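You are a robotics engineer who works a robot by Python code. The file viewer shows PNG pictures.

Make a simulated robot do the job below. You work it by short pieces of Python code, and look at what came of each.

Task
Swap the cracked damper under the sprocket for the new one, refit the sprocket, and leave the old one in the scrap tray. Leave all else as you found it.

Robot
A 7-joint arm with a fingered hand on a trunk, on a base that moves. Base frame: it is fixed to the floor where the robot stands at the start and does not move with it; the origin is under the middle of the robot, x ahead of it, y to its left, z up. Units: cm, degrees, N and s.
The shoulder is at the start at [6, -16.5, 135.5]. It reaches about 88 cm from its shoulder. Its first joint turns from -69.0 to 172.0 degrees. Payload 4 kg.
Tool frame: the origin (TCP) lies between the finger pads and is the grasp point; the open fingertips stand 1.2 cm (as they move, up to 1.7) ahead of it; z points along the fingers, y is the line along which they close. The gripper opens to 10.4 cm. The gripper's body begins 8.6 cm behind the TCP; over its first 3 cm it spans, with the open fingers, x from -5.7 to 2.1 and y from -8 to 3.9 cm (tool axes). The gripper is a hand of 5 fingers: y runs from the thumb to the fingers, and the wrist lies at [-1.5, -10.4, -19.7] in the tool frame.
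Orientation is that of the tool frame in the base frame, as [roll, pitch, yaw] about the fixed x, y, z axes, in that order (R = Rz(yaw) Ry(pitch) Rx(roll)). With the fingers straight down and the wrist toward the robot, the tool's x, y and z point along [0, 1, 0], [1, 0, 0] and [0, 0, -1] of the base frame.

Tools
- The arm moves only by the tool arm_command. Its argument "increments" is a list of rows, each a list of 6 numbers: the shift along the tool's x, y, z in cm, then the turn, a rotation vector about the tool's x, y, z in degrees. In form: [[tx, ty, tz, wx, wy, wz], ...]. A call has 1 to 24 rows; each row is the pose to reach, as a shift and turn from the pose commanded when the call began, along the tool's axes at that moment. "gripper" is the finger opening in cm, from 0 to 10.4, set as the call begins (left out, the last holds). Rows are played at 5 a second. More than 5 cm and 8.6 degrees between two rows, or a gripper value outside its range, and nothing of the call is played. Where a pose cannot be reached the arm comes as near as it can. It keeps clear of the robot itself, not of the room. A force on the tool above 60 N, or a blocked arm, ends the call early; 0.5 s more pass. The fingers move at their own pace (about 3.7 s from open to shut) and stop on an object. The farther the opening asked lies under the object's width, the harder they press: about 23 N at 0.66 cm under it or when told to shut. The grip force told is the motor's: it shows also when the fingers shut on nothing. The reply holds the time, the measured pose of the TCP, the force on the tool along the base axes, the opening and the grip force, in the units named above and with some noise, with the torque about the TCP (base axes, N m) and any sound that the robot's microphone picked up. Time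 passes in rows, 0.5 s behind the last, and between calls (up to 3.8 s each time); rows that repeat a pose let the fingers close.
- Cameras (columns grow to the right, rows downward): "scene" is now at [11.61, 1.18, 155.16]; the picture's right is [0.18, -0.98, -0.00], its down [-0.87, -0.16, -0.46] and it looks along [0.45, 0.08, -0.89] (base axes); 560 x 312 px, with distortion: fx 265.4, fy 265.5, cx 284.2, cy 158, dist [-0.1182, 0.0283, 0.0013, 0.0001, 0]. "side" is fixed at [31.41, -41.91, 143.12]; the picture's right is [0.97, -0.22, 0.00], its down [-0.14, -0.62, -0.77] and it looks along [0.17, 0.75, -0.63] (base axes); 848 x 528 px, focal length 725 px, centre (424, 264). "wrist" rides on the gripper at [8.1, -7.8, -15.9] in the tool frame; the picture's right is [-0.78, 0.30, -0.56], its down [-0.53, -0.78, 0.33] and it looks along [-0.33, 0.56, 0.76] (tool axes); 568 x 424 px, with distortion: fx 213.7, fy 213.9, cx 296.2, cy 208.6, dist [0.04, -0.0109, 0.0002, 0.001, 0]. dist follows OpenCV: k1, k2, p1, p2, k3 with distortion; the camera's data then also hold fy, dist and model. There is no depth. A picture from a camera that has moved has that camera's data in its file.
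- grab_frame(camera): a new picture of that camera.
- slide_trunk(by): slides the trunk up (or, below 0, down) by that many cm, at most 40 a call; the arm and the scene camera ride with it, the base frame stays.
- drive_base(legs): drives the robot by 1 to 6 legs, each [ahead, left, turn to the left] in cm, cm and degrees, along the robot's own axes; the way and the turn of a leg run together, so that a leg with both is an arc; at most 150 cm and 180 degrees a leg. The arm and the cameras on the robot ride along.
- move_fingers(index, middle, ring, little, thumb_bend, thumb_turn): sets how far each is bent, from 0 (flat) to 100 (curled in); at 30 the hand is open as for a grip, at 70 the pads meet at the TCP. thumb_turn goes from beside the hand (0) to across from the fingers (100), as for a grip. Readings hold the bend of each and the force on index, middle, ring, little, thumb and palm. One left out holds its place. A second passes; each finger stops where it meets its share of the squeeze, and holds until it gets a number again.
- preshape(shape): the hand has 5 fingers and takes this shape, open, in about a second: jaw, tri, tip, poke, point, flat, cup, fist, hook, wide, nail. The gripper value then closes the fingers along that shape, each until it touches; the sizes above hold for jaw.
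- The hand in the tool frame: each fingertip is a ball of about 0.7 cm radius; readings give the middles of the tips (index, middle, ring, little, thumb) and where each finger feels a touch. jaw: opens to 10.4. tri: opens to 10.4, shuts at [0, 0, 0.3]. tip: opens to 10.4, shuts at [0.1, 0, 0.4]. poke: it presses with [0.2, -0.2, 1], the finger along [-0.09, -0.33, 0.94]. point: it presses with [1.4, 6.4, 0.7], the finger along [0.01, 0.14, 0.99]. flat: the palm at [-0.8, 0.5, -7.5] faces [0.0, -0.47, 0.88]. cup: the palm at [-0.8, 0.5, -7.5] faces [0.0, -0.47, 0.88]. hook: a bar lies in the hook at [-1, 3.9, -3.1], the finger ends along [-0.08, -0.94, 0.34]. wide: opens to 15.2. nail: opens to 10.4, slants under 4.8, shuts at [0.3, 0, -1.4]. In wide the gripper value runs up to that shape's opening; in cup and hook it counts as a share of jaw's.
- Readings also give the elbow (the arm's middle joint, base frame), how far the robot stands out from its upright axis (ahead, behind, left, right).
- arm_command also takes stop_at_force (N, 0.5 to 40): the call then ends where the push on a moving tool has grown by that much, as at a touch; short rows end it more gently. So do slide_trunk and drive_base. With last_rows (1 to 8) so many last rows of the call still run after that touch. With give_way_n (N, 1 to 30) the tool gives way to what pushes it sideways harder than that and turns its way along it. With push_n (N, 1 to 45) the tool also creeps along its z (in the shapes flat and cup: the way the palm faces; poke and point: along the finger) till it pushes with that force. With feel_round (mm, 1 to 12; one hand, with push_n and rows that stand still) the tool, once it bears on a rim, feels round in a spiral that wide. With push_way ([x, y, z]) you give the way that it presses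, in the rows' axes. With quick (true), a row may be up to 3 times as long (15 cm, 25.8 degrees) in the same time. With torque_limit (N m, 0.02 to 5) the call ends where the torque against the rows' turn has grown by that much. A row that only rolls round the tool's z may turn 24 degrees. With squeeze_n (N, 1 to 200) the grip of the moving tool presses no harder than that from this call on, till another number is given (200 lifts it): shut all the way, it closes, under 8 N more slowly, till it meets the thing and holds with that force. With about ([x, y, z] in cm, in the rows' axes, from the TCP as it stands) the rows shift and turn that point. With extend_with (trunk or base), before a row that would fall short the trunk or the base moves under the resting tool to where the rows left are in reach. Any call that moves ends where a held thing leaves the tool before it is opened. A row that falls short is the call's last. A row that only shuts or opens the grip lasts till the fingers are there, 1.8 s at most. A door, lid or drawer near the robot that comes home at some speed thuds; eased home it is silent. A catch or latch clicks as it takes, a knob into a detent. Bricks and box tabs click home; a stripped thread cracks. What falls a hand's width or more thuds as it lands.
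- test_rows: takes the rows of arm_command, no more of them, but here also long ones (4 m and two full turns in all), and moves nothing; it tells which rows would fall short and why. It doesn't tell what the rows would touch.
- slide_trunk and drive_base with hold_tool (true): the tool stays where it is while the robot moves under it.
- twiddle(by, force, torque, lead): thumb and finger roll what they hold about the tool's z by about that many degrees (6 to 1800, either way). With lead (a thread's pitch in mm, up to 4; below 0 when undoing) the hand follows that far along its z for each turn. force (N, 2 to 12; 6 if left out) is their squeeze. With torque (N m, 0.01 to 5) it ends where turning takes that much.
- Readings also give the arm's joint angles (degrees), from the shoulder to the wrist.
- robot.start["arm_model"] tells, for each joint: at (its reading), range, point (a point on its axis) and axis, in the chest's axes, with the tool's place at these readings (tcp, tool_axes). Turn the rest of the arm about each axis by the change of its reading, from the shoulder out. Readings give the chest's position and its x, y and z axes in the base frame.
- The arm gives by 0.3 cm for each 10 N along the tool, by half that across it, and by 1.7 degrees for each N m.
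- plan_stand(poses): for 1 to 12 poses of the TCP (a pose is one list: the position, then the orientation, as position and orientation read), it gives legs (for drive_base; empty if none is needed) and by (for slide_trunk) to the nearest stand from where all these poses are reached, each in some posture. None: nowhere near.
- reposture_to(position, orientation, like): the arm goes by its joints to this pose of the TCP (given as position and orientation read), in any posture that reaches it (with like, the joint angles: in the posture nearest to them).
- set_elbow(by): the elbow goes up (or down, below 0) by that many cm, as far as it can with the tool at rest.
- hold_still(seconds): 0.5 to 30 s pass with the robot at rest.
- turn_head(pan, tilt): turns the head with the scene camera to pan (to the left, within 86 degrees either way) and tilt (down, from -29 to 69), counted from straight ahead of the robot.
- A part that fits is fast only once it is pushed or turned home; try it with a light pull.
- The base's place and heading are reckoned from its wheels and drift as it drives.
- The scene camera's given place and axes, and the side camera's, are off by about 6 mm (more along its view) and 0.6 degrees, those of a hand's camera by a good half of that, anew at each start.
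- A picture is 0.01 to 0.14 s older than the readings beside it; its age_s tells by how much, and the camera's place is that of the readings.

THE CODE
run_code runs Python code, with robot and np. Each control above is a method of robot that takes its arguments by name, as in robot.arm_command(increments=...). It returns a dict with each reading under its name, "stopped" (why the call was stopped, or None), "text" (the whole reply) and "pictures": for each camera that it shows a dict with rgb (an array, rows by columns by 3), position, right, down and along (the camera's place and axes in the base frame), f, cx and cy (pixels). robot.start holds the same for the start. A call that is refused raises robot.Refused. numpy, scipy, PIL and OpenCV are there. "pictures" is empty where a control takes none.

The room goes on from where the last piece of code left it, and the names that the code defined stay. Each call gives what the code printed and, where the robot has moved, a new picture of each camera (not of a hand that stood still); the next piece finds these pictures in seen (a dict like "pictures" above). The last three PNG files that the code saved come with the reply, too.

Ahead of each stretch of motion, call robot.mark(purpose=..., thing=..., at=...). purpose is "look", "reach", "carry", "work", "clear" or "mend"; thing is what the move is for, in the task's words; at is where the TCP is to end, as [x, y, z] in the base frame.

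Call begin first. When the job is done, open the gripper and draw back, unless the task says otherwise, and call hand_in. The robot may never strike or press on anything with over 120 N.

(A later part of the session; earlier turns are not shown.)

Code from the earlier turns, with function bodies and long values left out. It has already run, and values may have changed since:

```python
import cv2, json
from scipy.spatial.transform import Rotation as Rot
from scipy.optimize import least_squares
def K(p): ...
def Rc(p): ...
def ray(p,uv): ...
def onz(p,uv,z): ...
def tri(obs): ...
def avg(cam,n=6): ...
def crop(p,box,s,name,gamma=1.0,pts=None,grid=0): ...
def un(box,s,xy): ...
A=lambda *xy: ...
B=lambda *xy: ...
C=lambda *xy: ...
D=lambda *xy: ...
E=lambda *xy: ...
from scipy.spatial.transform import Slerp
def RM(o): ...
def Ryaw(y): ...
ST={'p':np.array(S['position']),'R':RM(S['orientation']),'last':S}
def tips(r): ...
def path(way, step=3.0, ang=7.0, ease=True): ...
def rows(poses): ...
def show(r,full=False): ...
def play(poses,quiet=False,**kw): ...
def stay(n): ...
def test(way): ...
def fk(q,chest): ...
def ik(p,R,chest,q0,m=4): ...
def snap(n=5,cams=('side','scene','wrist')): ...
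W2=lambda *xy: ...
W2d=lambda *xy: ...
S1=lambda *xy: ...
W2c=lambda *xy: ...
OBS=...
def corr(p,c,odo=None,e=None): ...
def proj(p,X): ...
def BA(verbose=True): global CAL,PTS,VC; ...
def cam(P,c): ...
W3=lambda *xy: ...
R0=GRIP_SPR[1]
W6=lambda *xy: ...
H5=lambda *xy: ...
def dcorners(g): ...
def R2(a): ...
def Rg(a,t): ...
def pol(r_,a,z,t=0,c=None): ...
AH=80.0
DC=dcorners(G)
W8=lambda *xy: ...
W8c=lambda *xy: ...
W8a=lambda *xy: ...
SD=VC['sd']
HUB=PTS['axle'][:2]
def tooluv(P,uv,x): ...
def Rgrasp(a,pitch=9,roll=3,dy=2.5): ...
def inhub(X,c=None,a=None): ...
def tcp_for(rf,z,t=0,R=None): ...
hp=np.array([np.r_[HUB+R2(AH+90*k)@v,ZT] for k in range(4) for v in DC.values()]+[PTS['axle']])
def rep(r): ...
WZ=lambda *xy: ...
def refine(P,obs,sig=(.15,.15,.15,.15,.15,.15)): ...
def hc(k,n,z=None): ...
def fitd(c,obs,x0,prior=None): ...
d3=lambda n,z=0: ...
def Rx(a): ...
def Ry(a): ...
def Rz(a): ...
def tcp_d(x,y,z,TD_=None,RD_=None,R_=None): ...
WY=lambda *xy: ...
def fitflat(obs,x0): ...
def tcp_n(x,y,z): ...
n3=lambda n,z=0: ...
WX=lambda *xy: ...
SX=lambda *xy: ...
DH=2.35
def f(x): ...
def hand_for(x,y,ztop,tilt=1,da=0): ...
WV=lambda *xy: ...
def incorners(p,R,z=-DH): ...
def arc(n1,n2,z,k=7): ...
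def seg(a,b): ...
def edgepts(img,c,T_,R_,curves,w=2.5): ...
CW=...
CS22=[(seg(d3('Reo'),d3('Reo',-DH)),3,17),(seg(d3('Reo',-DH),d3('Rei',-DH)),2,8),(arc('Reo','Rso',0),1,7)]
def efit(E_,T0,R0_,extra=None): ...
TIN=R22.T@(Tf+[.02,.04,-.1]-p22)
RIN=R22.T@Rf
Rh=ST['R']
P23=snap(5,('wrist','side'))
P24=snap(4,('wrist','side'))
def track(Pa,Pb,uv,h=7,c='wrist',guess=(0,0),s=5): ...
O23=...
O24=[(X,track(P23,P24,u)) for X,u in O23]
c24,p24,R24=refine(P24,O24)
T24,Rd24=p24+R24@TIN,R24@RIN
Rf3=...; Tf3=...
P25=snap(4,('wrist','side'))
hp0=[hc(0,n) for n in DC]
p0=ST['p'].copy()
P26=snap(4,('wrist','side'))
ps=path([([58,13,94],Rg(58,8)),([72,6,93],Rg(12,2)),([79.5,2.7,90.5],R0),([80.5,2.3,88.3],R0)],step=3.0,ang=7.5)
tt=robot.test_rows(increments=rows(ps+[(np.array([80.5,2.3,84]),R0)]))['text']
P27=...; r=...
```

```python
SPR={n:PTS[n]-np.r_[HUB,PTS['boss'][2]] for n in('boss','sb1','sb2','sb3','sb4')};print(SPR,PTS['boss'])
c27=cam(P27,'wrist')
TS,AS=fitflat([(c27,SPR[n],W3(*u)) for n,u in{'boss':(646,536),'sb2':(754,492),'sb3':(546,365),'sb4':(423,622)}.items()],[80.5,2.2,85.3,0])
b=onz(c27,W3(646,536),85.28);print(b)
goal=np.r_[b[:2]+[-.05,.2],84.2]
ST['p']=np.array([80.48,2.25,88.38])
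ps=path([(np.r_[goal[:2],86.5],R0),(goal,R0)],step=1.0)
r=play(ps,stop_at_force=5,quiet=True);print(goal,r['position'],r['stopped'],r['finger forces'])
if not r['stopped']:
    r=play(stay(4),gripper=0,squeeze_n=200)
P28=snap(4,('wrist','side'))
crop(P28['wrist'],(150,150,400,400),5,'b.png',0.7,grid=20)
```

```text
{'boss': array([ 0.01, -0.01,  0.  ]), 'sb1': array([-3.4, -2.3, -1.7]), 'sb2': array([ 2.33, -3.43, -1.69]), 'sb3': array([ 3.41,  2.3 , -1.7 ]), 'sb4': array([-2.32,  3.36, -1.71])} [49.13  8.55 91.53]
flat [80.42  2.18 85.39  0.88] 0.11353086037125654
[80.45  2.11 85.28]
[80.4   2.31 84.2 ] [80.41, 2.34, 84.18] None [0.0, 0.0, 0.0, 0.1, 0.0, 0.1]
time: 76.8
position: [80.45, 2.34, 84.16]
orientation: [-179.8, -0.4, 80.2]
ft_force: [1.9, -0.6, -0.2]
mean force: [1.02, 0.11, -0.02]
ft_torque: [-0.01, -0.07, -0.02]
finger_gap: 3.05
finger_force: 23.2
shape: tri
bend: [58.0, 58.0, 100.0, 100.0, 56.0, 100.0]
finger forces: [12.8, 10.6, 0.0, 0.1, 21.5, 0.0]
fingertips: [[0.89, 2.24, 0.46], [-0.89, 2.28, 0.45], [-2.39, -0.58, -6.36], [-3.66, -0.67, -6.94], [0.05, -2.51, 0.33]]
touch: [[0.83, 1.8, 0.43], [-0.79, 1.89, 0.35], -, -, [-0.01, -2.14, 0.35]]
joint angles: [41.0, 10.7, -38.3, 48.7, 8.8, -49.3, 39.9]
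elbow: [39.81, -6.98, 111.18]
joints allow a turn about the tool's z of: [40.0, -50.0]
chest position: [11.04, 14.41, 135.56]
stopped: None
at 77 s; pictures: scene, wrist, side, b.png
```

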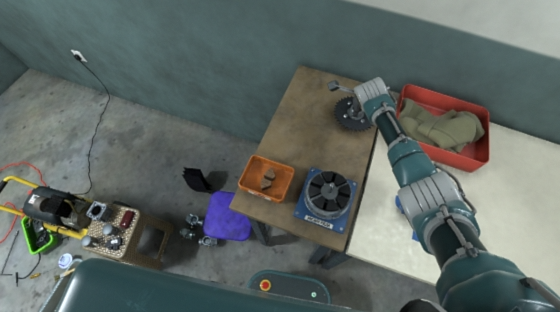

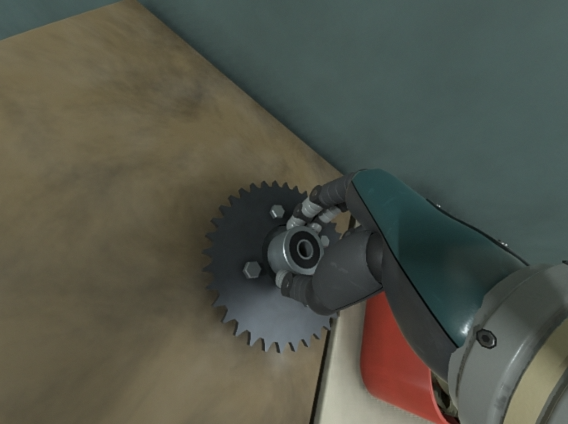

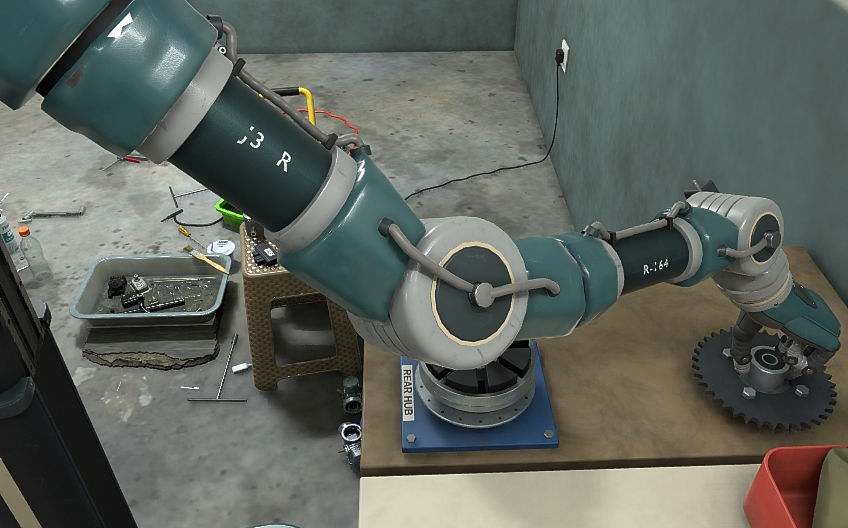

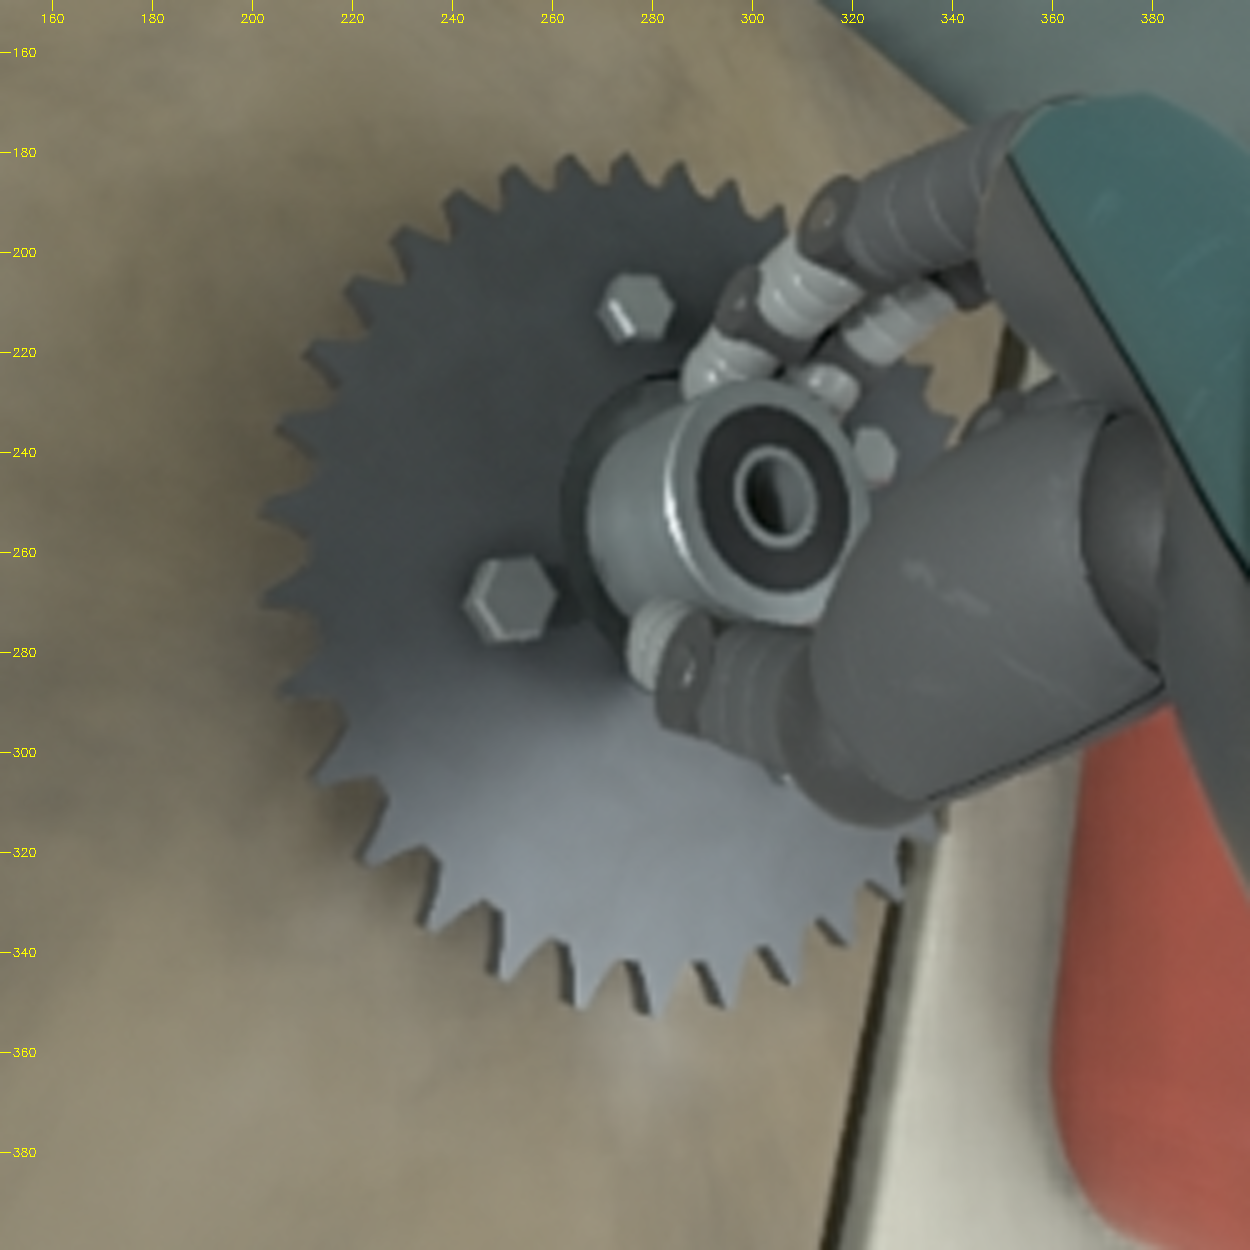

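```python
robot.mark(purpose='carry',thing='sprocket',at=[49.07,8.78,90.37])
RS=Rz(-.9)@R0
p0=ST['p'].copy()
ps=path([(p0+[0,0,2.5],R0),([77,3,92],R0),([69,4.6,96.8],RS),([58,6.9,98.4],RS),([51,8.4,98.2],RS),([49.07,8.78,97.6],RS)],step=2.7)+[(np.array([49.07,8.78,96.8]),RS),(np.array([49.07,8.78,96.3]),RS)]
print(len(ps),robot.test_rows(increments=rows(ps))['text'])
r=play(ps)
P29=snap(5,('wrist','side'))
crop(P29['wrist'],(140,150,390,400),5,'a.png',0.7,grid=20,pts=proj(cam(P29,'wrist'),[PTS[n] for n in('bNL','bFL','lab1','lab2','lab4','pNR','tNR')]))
crop(P29['side'],(395,240,565,420),7,'b.png',0.7,grid=10)
```

```text
18 every row is in reach
fingertips at the last pose, as now bent (base frame): [[51.4, 9.2, 95.9], [51.1, 7.4, 95.9], [48.0, 6.5, 102.7], [47.7, 5.3, 103.2], [46.6, 9.3, 96.0]]
time: 80.7
position: [49.1, 8.62, 96.31]
orientation: [-179.6, 0.0, 79.2]
ft_force: [0.1, 0.8, -7.3]
ft_torque: [0.02, -0.02, 0.02]
finger_gap: 2.94
finger_force: 23.2
shape: tri
bend: [58.0, 58.0, 100.0, 100.0, 56.0, 100.0]
finger forces: [11.9, 10.1, 0.1, 0.1, 21.1, 0.0]
fingertips: [[0.89, 2.24, 0.46], [-1.03, 2.19, 0.43], [-2.45, -0.51, -6.54], [-3.69, -0.65, -6.98], [0.33, -2.59, 0.32]]
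touch: [[0.85, 1.88, 0.37], [-0.8, 1.79, 0.42], -, -, [0.03, -2.05, 0.3]]
joint angles: [8.8, 27.6, -47.5, 130.5, -7.5, -97.6, 61.3]
elbow: [22.46, -16.29, 105.38]
joints allow a turn about the tool's z of: [50.0, -280.0]
chest position: [10.77, 14.3, 135.66]
stopped: None
at 81 s; pictures: scene, wrist, side, a.png, b.png
```

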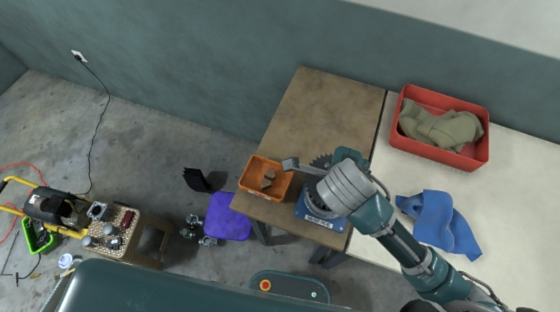

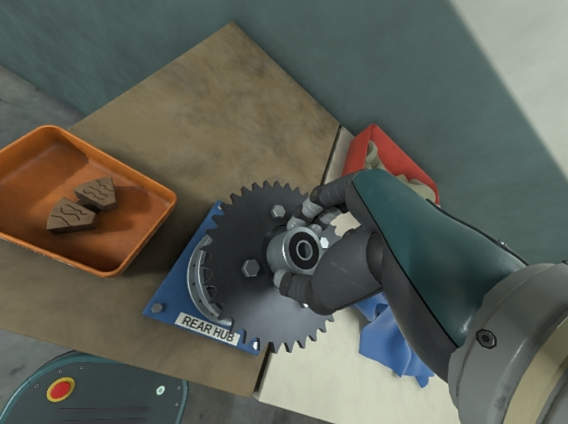

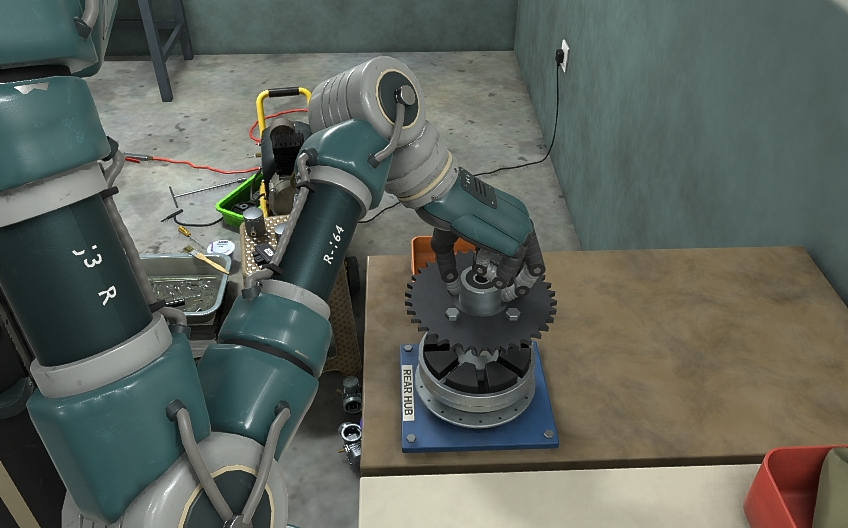

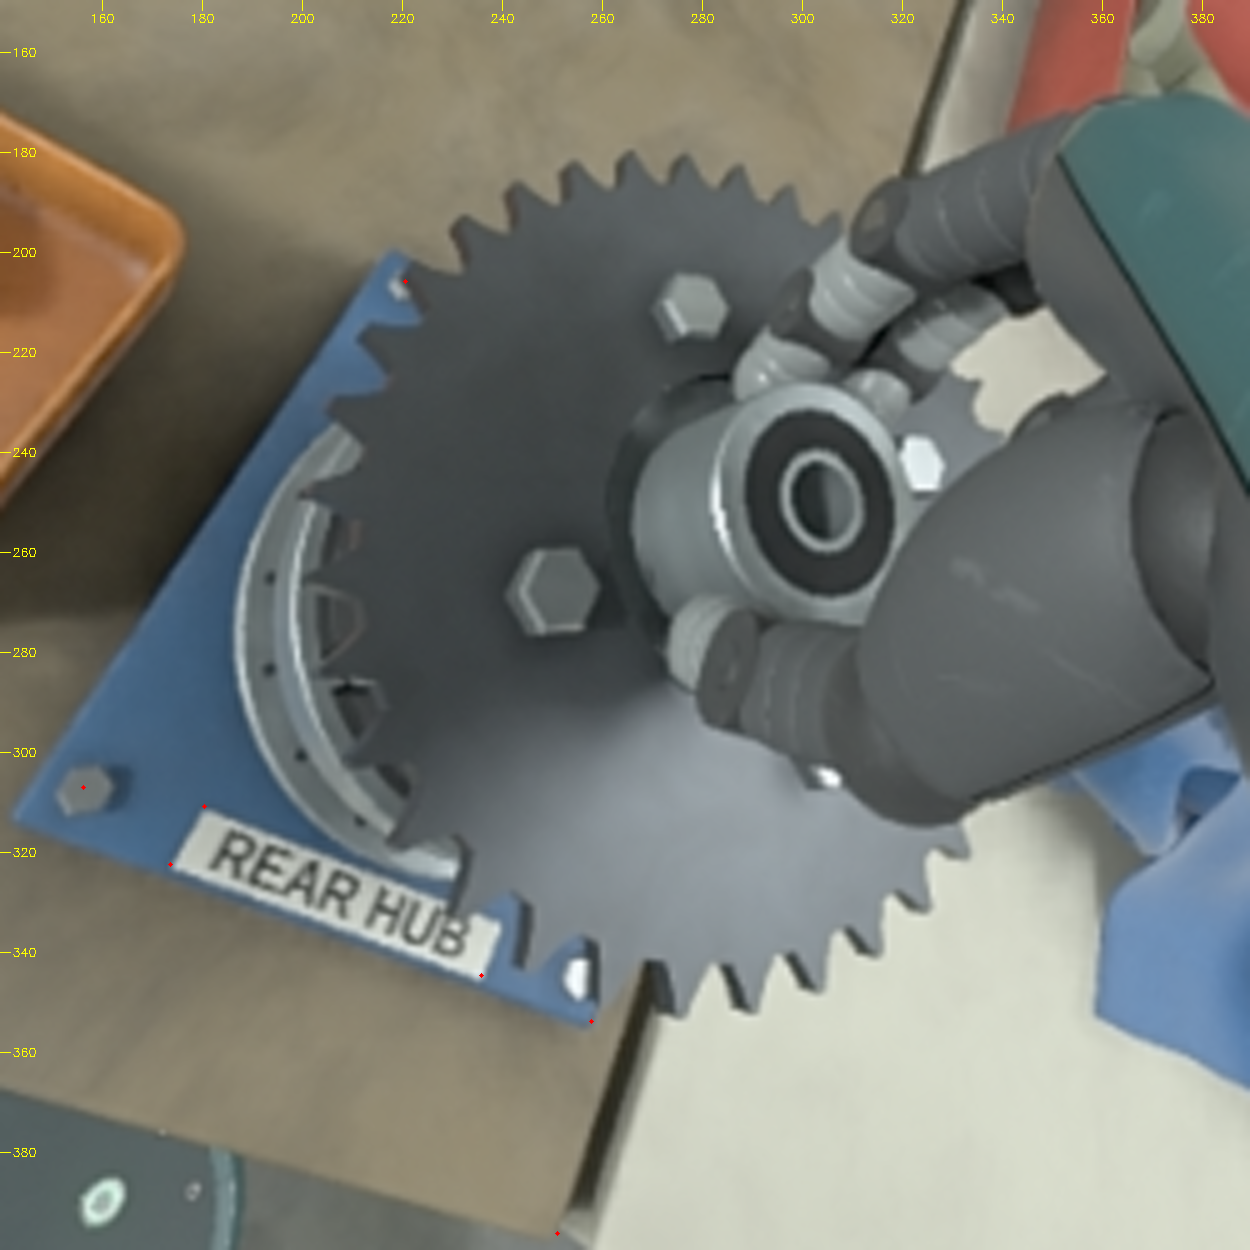

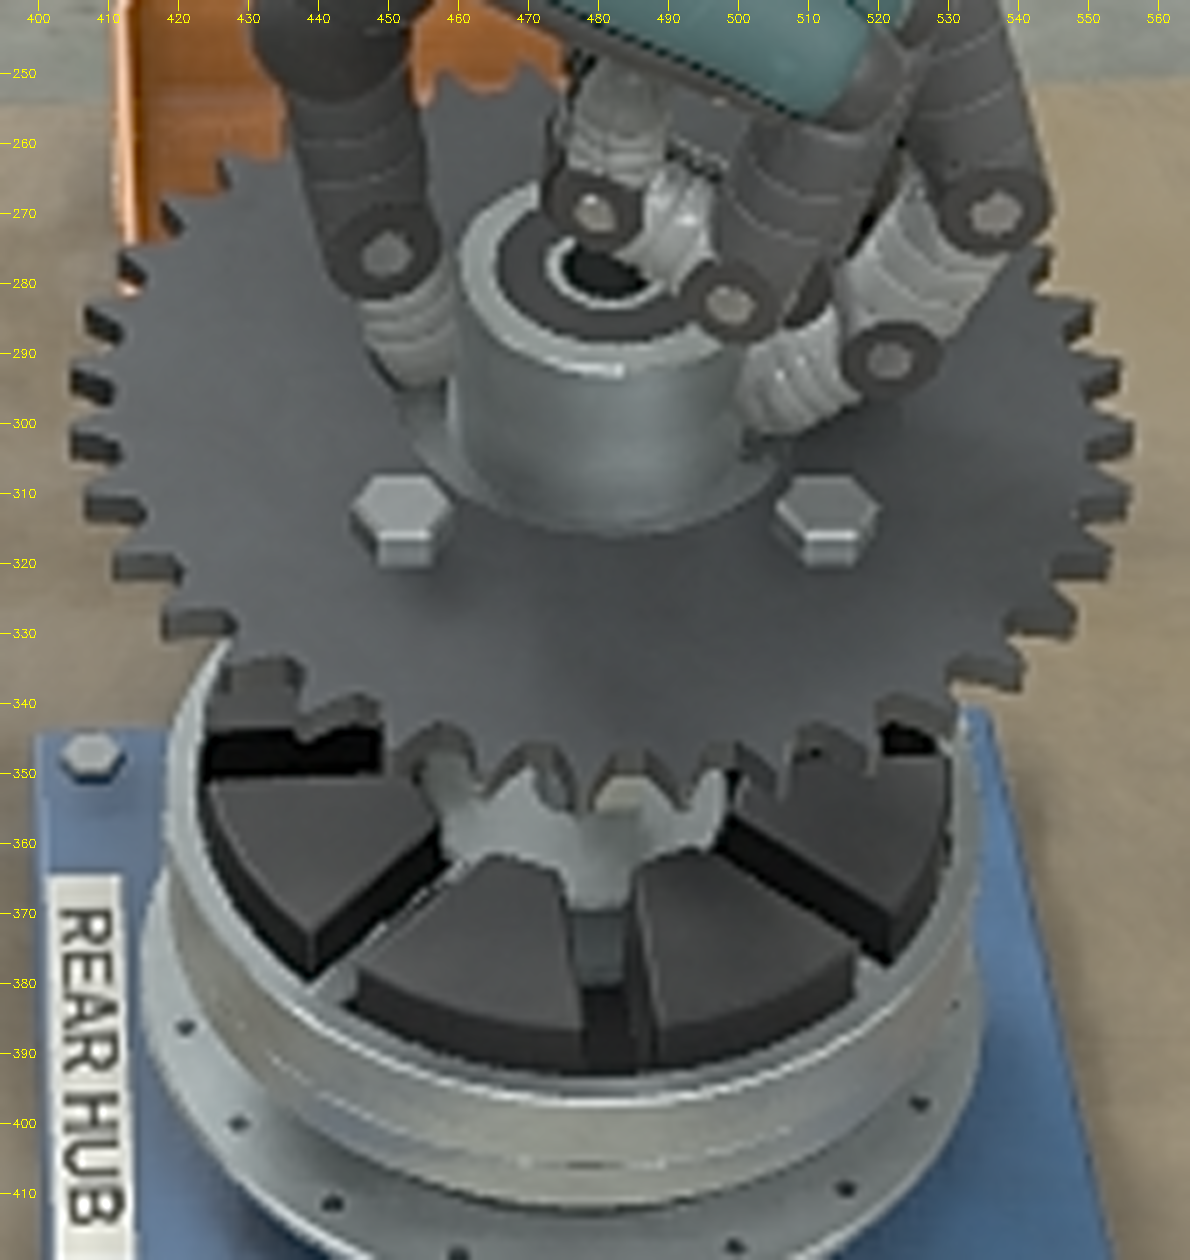

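```python
WU=lambda *xy:un((140,150),5,xy);SU=lambda *xy:un((395,240),7,xy)
O29=[(PTS['bNL'],WU(84,789)),(PTS['lab1'],WU(171,866)),(PTS['lab2'],WU(204,806)),(PTS['lab4'],WU(482,981)),(PTS['pNL'],WU(9,820)),(PTS['pNR'],WU(593,1028)),(PTS['tNR'],WU(555,1240))]
c29,p29,R29=refine(P29,O29)
t3=[(633,154),(577,155),(519,166),(463,189),(409,226),(357,276),(313,340),(279,416),(260,503),(716,1012),(786,989),(843,953),(894,906),(934,851),(687,165),(739,183)]
t29=[(686,152),(632,150),(575,160),(517,181),(463,214),(409,264),(362,326),(326,403),(303,488),(755,1013),(822,993),(880,957),(929,910),(971,856),(741,164),(793,184)]
s0=[(79,402),(80,463),(95,525),(128,584),(177,638),(1085,432),(1085,497),(1070,558),(1041,617),(992,670),(1071,371)]
s29=[(73,373),(72,433),(85,497),(113,556),(163,612),(1133,425),(1129,490),(1111,553),(1075,612),(1024,668),(1120,365)]
O_=np.r_[HUB,PTS['boss'][2]]
X3=[onz(VC['w3'],W3(*u),89.17)-O_ for u in t3];XS=[onz(SD,E(*u),89.17)-O_ for u in s0]
print([(round(np.hypot(*x[:2]),2),round(np.degrees(np.arctan2(x[1],x[0])),1)) for x in X3+XS])
wo=[(X,WU(*u)) for X,u in zip(X3,t29)]+[(SPR[n],WU(*u)) for n,u in{'boss':(823,501),'sb2':(923,463),'sb3':(699,302),'sb4':(561,589)}.items()]
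so=[(X,SU(*u)) for X,u in zip(XS,s29)]+[(SPR[n],SU(*u)) for n,u in{'boss':(607,265),'sb1':(402,508),'sb2':(827,506)}.items()]
def fitspr(cw,wo,so,z0):
    def f(x):
        R=Rot.from_rotvec(x[3:6],degrees=True).as_matrix()
        return np.r_[np.concatenate([(proj(cw,O_+x[:3]+x[6:]+R@X)[0]-u)/.45 for X,u in wo]+[(proj(SD,O_+x[:3]+R@X)[0]-u)/.35 for X,u in so]),x[6:]/.04]
    s=least_squares(f,np.r_[0,0,z0,np.zeros(6)],loss='soft_l1');x=s.x;R=Rot.from_rotvec(x[3:6],degrees=True).as_matrix()
    print('spr',x,'res',np.std(s.fun)*.4,'sig',np.sqrt(np.diag(np.linalg.inv(s.jac.T@s.jac)))[:6],'bore foot',x[:3]+R@[0,0,-3.6]);return x[:3],R
dS,RSp=fitspr(c29,wo,so,6)
```

```text
refine [-0.07  0.02  0.14  0.1  -0.04 -0.11] res 0.3642856590718208 tcp seen [49.17  8.62 96.16] read [49.1, 8.62, 96.31]
[(np.float64(7.58), np.float64(23.8)), (np.float64(7.54), np.float64(33.7)), (np.float64(7.53), np.float64(43.9)), (np.float64(7.51), np.float64(53.8)), (np.float64(7.49), np.float64(64.0)), (np.float64(7.51), np.float64(74.3)), (np.float64(7.53), np.float64(84.6)), (np.float64(7.57), np.float64(94.8)), (np.float64(7.58), np.float64(104.9)), (np.float64(7.56), np.float64(-165.9)), (np.float64(7.58), np.float64(-155.5)), (np.float64(7.57), np.float64(-145.8)), (np.float64(7.6), np.float64(-135.5)), (np.float64(7.61), np.float64(-125.4)), (np.float64(7.56), np.float64(13.9)), (np.float64(7.58), np.float64(3.9)), (np.float64(7.46), np.float64(165.4)), (np.float64(7.5), np.float64(175.0)), (np.float64(7.54), np.float64(-175.2)), (np.float64(7.53), np.float64(-165.6)), (np.float64(7.48), np.float64(-156.0)), (np.float64(7.5), np.float64(-16.1)), (np.float64(7.52), np.float64(-26.4)), (np.float64(7.53), np.float64(-36.1)), (np.float64(7.57), np.float64(-45.8)), (np.float64(7.53), np.float64(-55.6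)), (np.float64(7.51), np.float64(-6.3))]
spr [-0.03 -0.05  5.96  1.09 -0.36 -2.03 -0.03 -0.03 -0.07] res 0.2740547626472034 sig [0.02 0.04 0.04 0.3  0.12 0.11] bore foot [-0.01  0.02  2.36]
at 81 s; pictures: none, as the robot has not moved
```

```python
dR=Rz(.3)@RSp.T;foot=O_+dS+RSp@[0,0,-3.6]
shift=foot+dR@(p29-foot)-p29;print(shift)
p0=ST['p'].copy();Ra=ST['R'];Rb=dR@Ra;sl=Slerp([0,1],Rot.from_matrix([Ra,Rb]))
ps=[(p0+shift*k+[0,0,z],sl(k).as_matrix()) for k,z in[(.5,-.2),(1,-.45),(1,-.75),(1,-1.05),(1,-1.35),(1,-1.65),(1,-1.95),(1,-2.3),(1,-2.7),(1,-3.1),(1,-3.5)]]
r=play(ps,stop_at_force=5)
P30=snap(4,('wrist','side'))
crop(P30['wrist'],(140,150,390,400),5,'a.png',0.7,grid=20)
crop(P30['side'],(395,240,565,420),7,'b.png',0.7,grid=10)
dz=r['position'][2]-P29['r']['position'][2]
wo30=[(X,track(P29,P30,u,h=5,s=4)) for X,u in wo[-4:]]
so30=[(X,track(P29,P30,u,h=5,c='side',s=4,guess=proj(SD,O_+X+[0,0,5.96+dz])[0]-u)) for X,u in so[-2:]]
print(wo30,so30)
fitspr(cam(P30,'wrist'),wo30,so30,5.96+dz)
```

```text
[ 0.01  0.05 -0.  ]
time: 83.3
position: [49.1, 8.66, 92.7]
orientation: [-179.8, 0.6, 81.6]
ft_force: [0.6, 1.1, -6.1]
ft_torque: [0.02, 0.0, 0.0]
finger_gap: 2.92
finger_force: 23.1
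shape: tri
bend: [58.0, 58.0, 100.0, 100.0, 55.0, 100.0]
finger forces: [11.5, 11.3, 0.1, 0.0, 21.9, 0.0]
fingertips: [[0.89, 2.24, 0.46], [-0.87, 2.35, 0.43], [-2.45, -0.51, -6.54], [-3.69, -0.65, -6.98], [0.03, -2.6, 0.23]]
touch: [[0.77, 1.8, 0.36], [-0.75, 1.96, 0.4], -, -, [-0.09, -2.18, 0.32]]
joint angles: [6.5, 28.9, -48.9, 125.9, -9.0, -90.2, 61.5]
elbow: [21.43, -17.02, 105.42]
joints allow a turn about the tool's z of: [60.0, -270.0]
chest position: [10.77, 14.32, 135.66]
stopped: None
[(array([ 0.01, -0.01,  0.  ]), array([305.1 , 250.07])), (array([ 2.33, -3.43, -1.69]), array([323.98, 240.47])), (array([ 3.41,  2.3 , -1.7 ]), array([278.43, 210.53])), (array([-2.32,  3.36, -1.71]), array([253.57, 270.18]))] [(array([-3.4, -2.3, -1.7]), array([453.61, 341.14])), (array([ 2.33, -3.43, -1.69]), array([512.26, 336.91]))]
spr [-0.09 -0.2   2.41  1.11 -0.8   3.    0.    0.    0.  ] res 0.09185373256816848 sig [0.03 0.04 0.05 0.82 0.54 0.31] bore foot [-0.04 -0.13 -1.19]
at 83 s; pictures: scene, wrist, side, a.png, b.png
```

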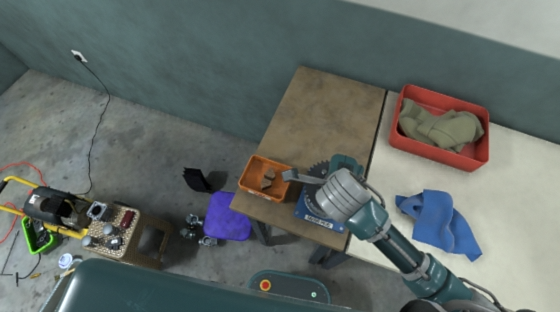

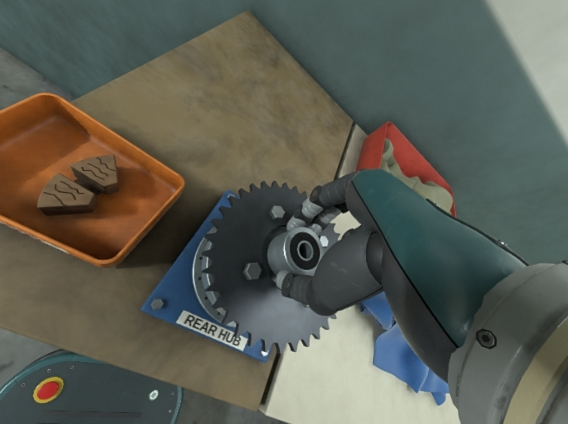

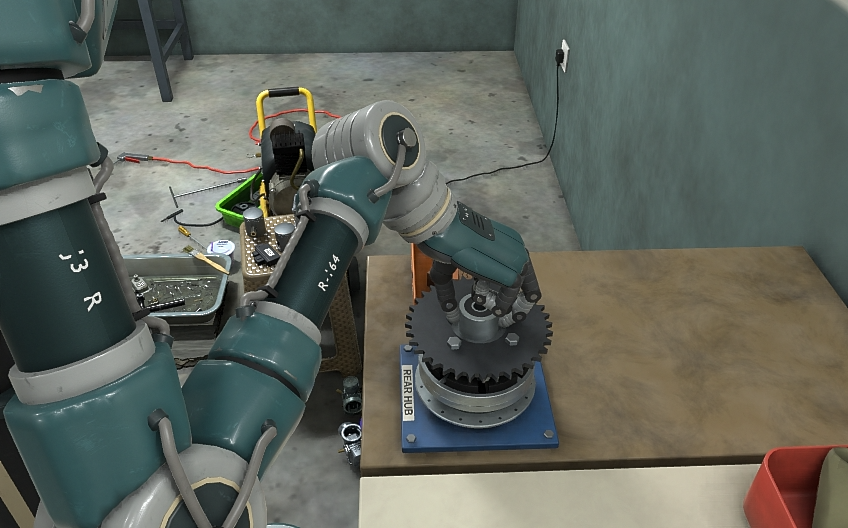

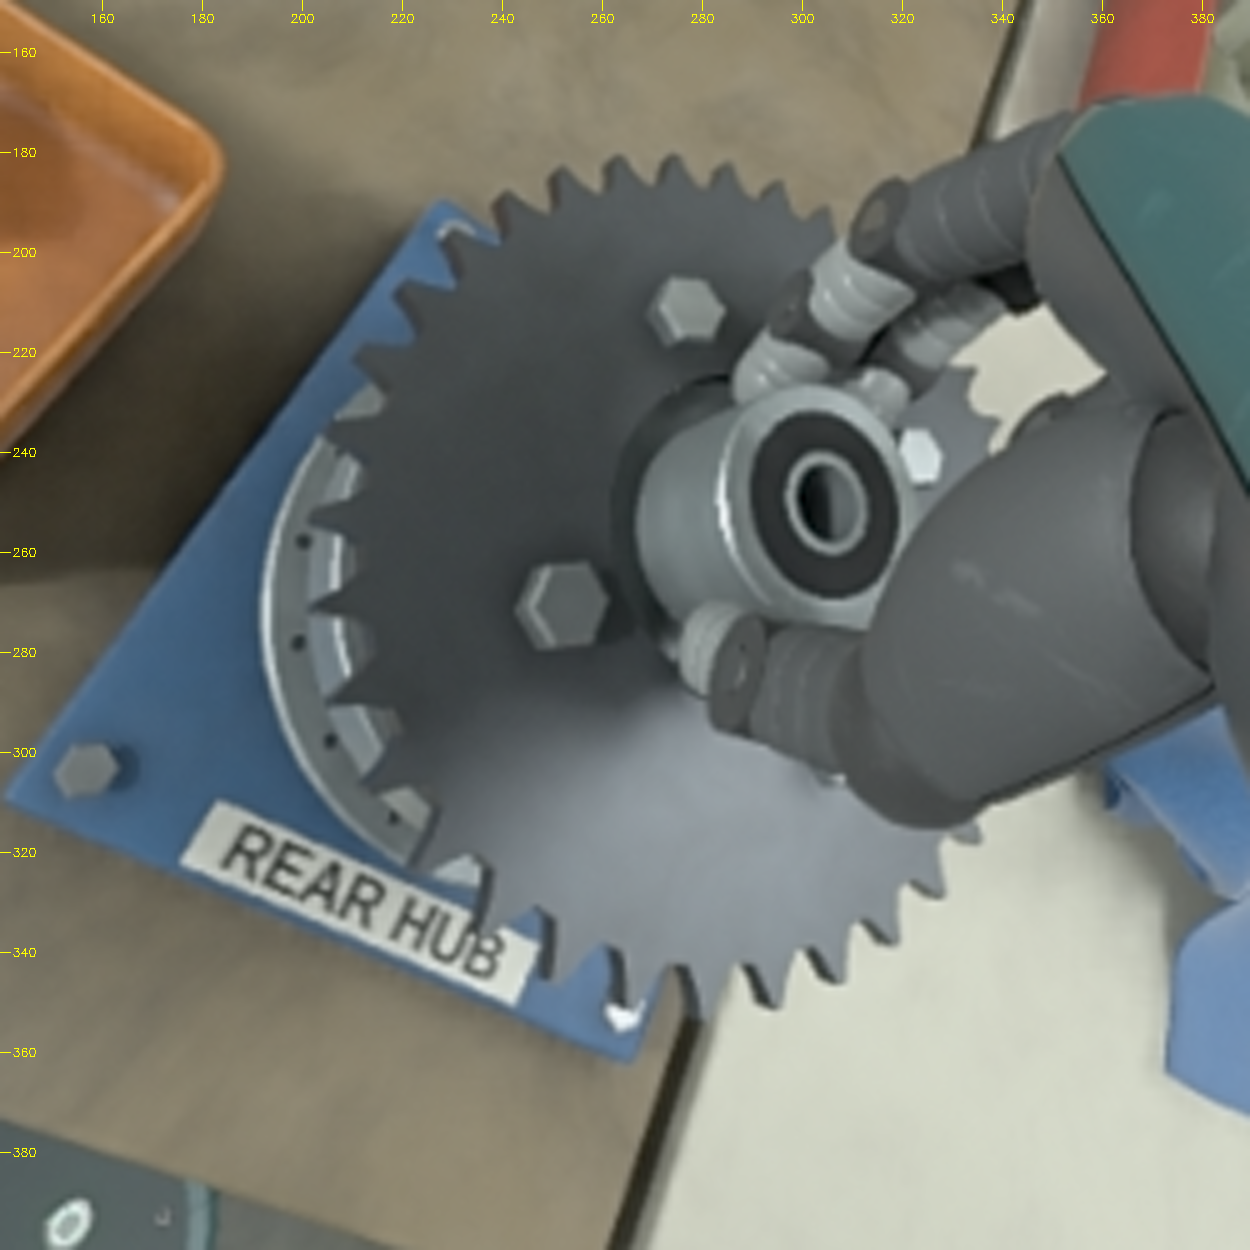

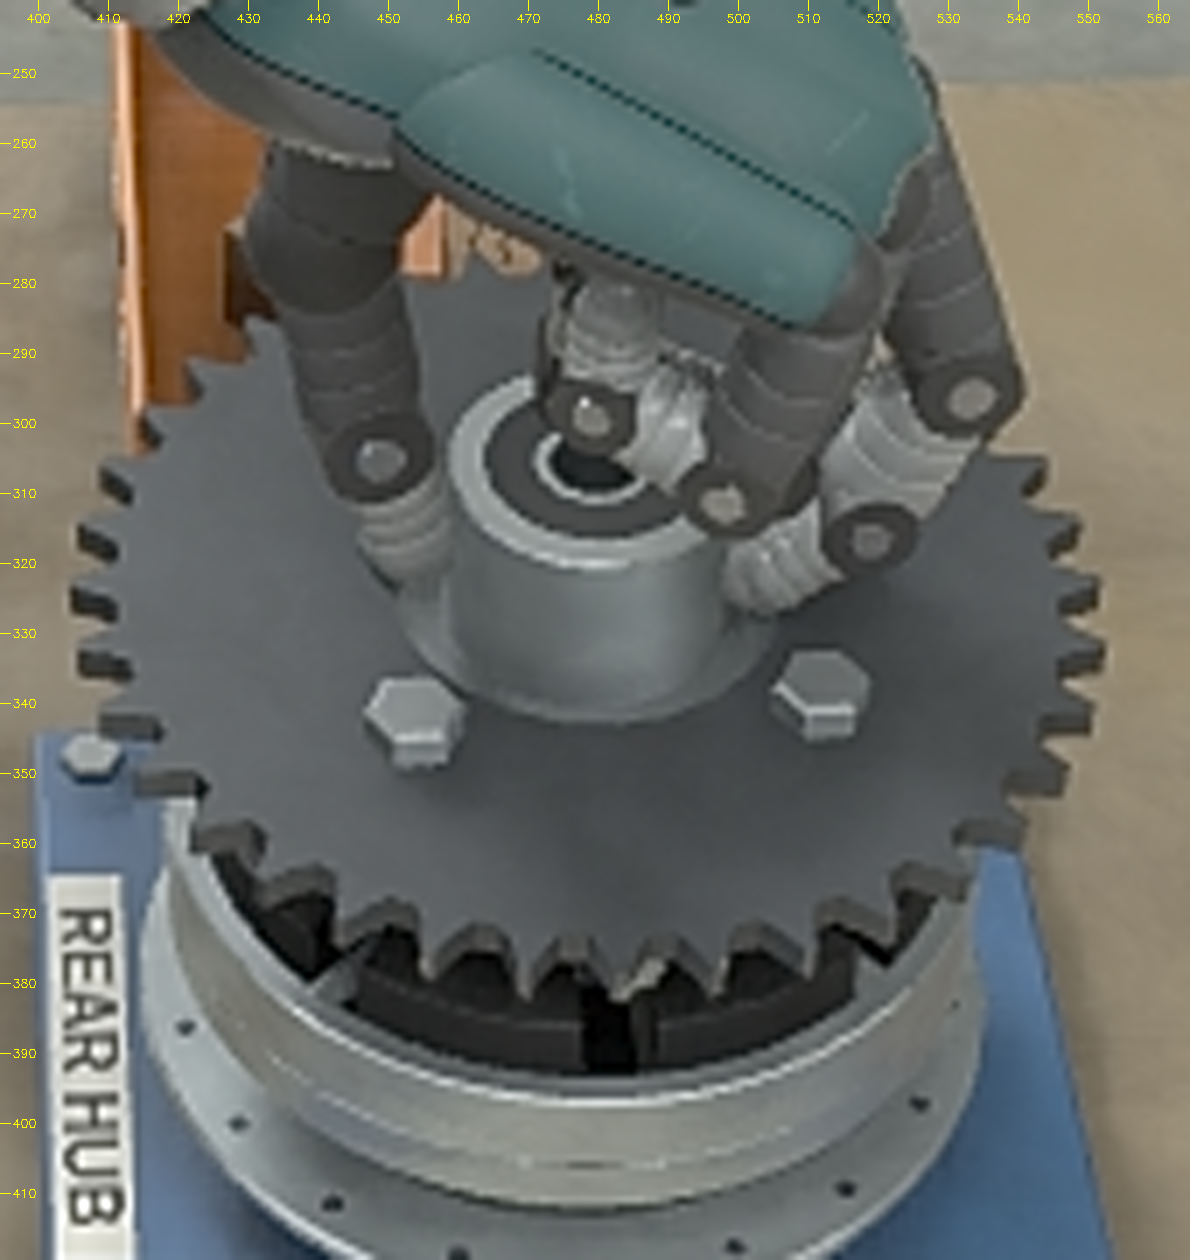

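```python
p0=ST['p'].copy();Ra=ST['R']
ps=[(p0+np.array([.04,.08,0])*k+[0,0,z],Rz(-2.3*k)@Ra) for k,z in[(.5,-.05),(1,-.15),(1,-.3),(1,-.45),(1,-.6),(1,-.8),(1,-1.0),(1,-1.25),(1,-1.5),(1,-1.75),(1,-2.0),(1,-2.2),(1,-2.4),(1,-2.6),(1,-2.75)]]
r=play(ps,stop_at_force=6)
P31=snap(4,('wrist','side'))
crop(P31['wrist'],(150,150,400,400),5,'a.png',0.7,grid=20)
crop(P31['side'],(395,240,565,420),7,'b.png',0.7,grid=10,pts=[E(*u) for u in s0]+[OBS['sb1']['sd'],OBS['sb2']['sd']])
```

```text
time: 87.1
position: [49.15, 8.87, 90.32]
orientation: [-179.6, 0.8, 79.5]
ft_force: [1.0, 0.0, -4.3]
ft_torque: [0.01, 0.0, -0.07]
finger_gap: 2.96
finger_force: 22.6
shape: tri
bend: [59.0, 58.0, 100.0, 100.0, 55.0, 100.0]
finger forces: [11.8, 11.7, 0.0, 0.1, 21.9, 0.0]
fingertips: [[0.9, 2.09, 0.35], [-0.87, 2.35, 0.43], [-2.45, -0.51, -6.54], [-3.69, -0.65, -6.98], [0.03, -2.6, 0.23]]
touch: [[0.8, 1.73, 0.43], [-0.78, 1.96, 0.36], -, -, [-0.07, -2.17, 0.3]]
joint angles: [5.6, 27.9, -49.9, 122.1, -11.4, -88.1, 64.2]
elbow: [20.95, -16.32, 105.16]
joints allow a turn about the tool's z of: [70.0, -280.0]
chest position: [10.76, 14.21, 135.51]
stopped in row 15: the force on the tool changed by as much as was asked; the commanded pose now lies on the row's line, as far along as the tool got
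stopped: stopped in row 15: the force on the tool changed by as much as was asked; the commanded pose now lies on the row's line, as far along as the tool got
at 87 s; pictures: scene, wrist, side, a.png, b.png
```

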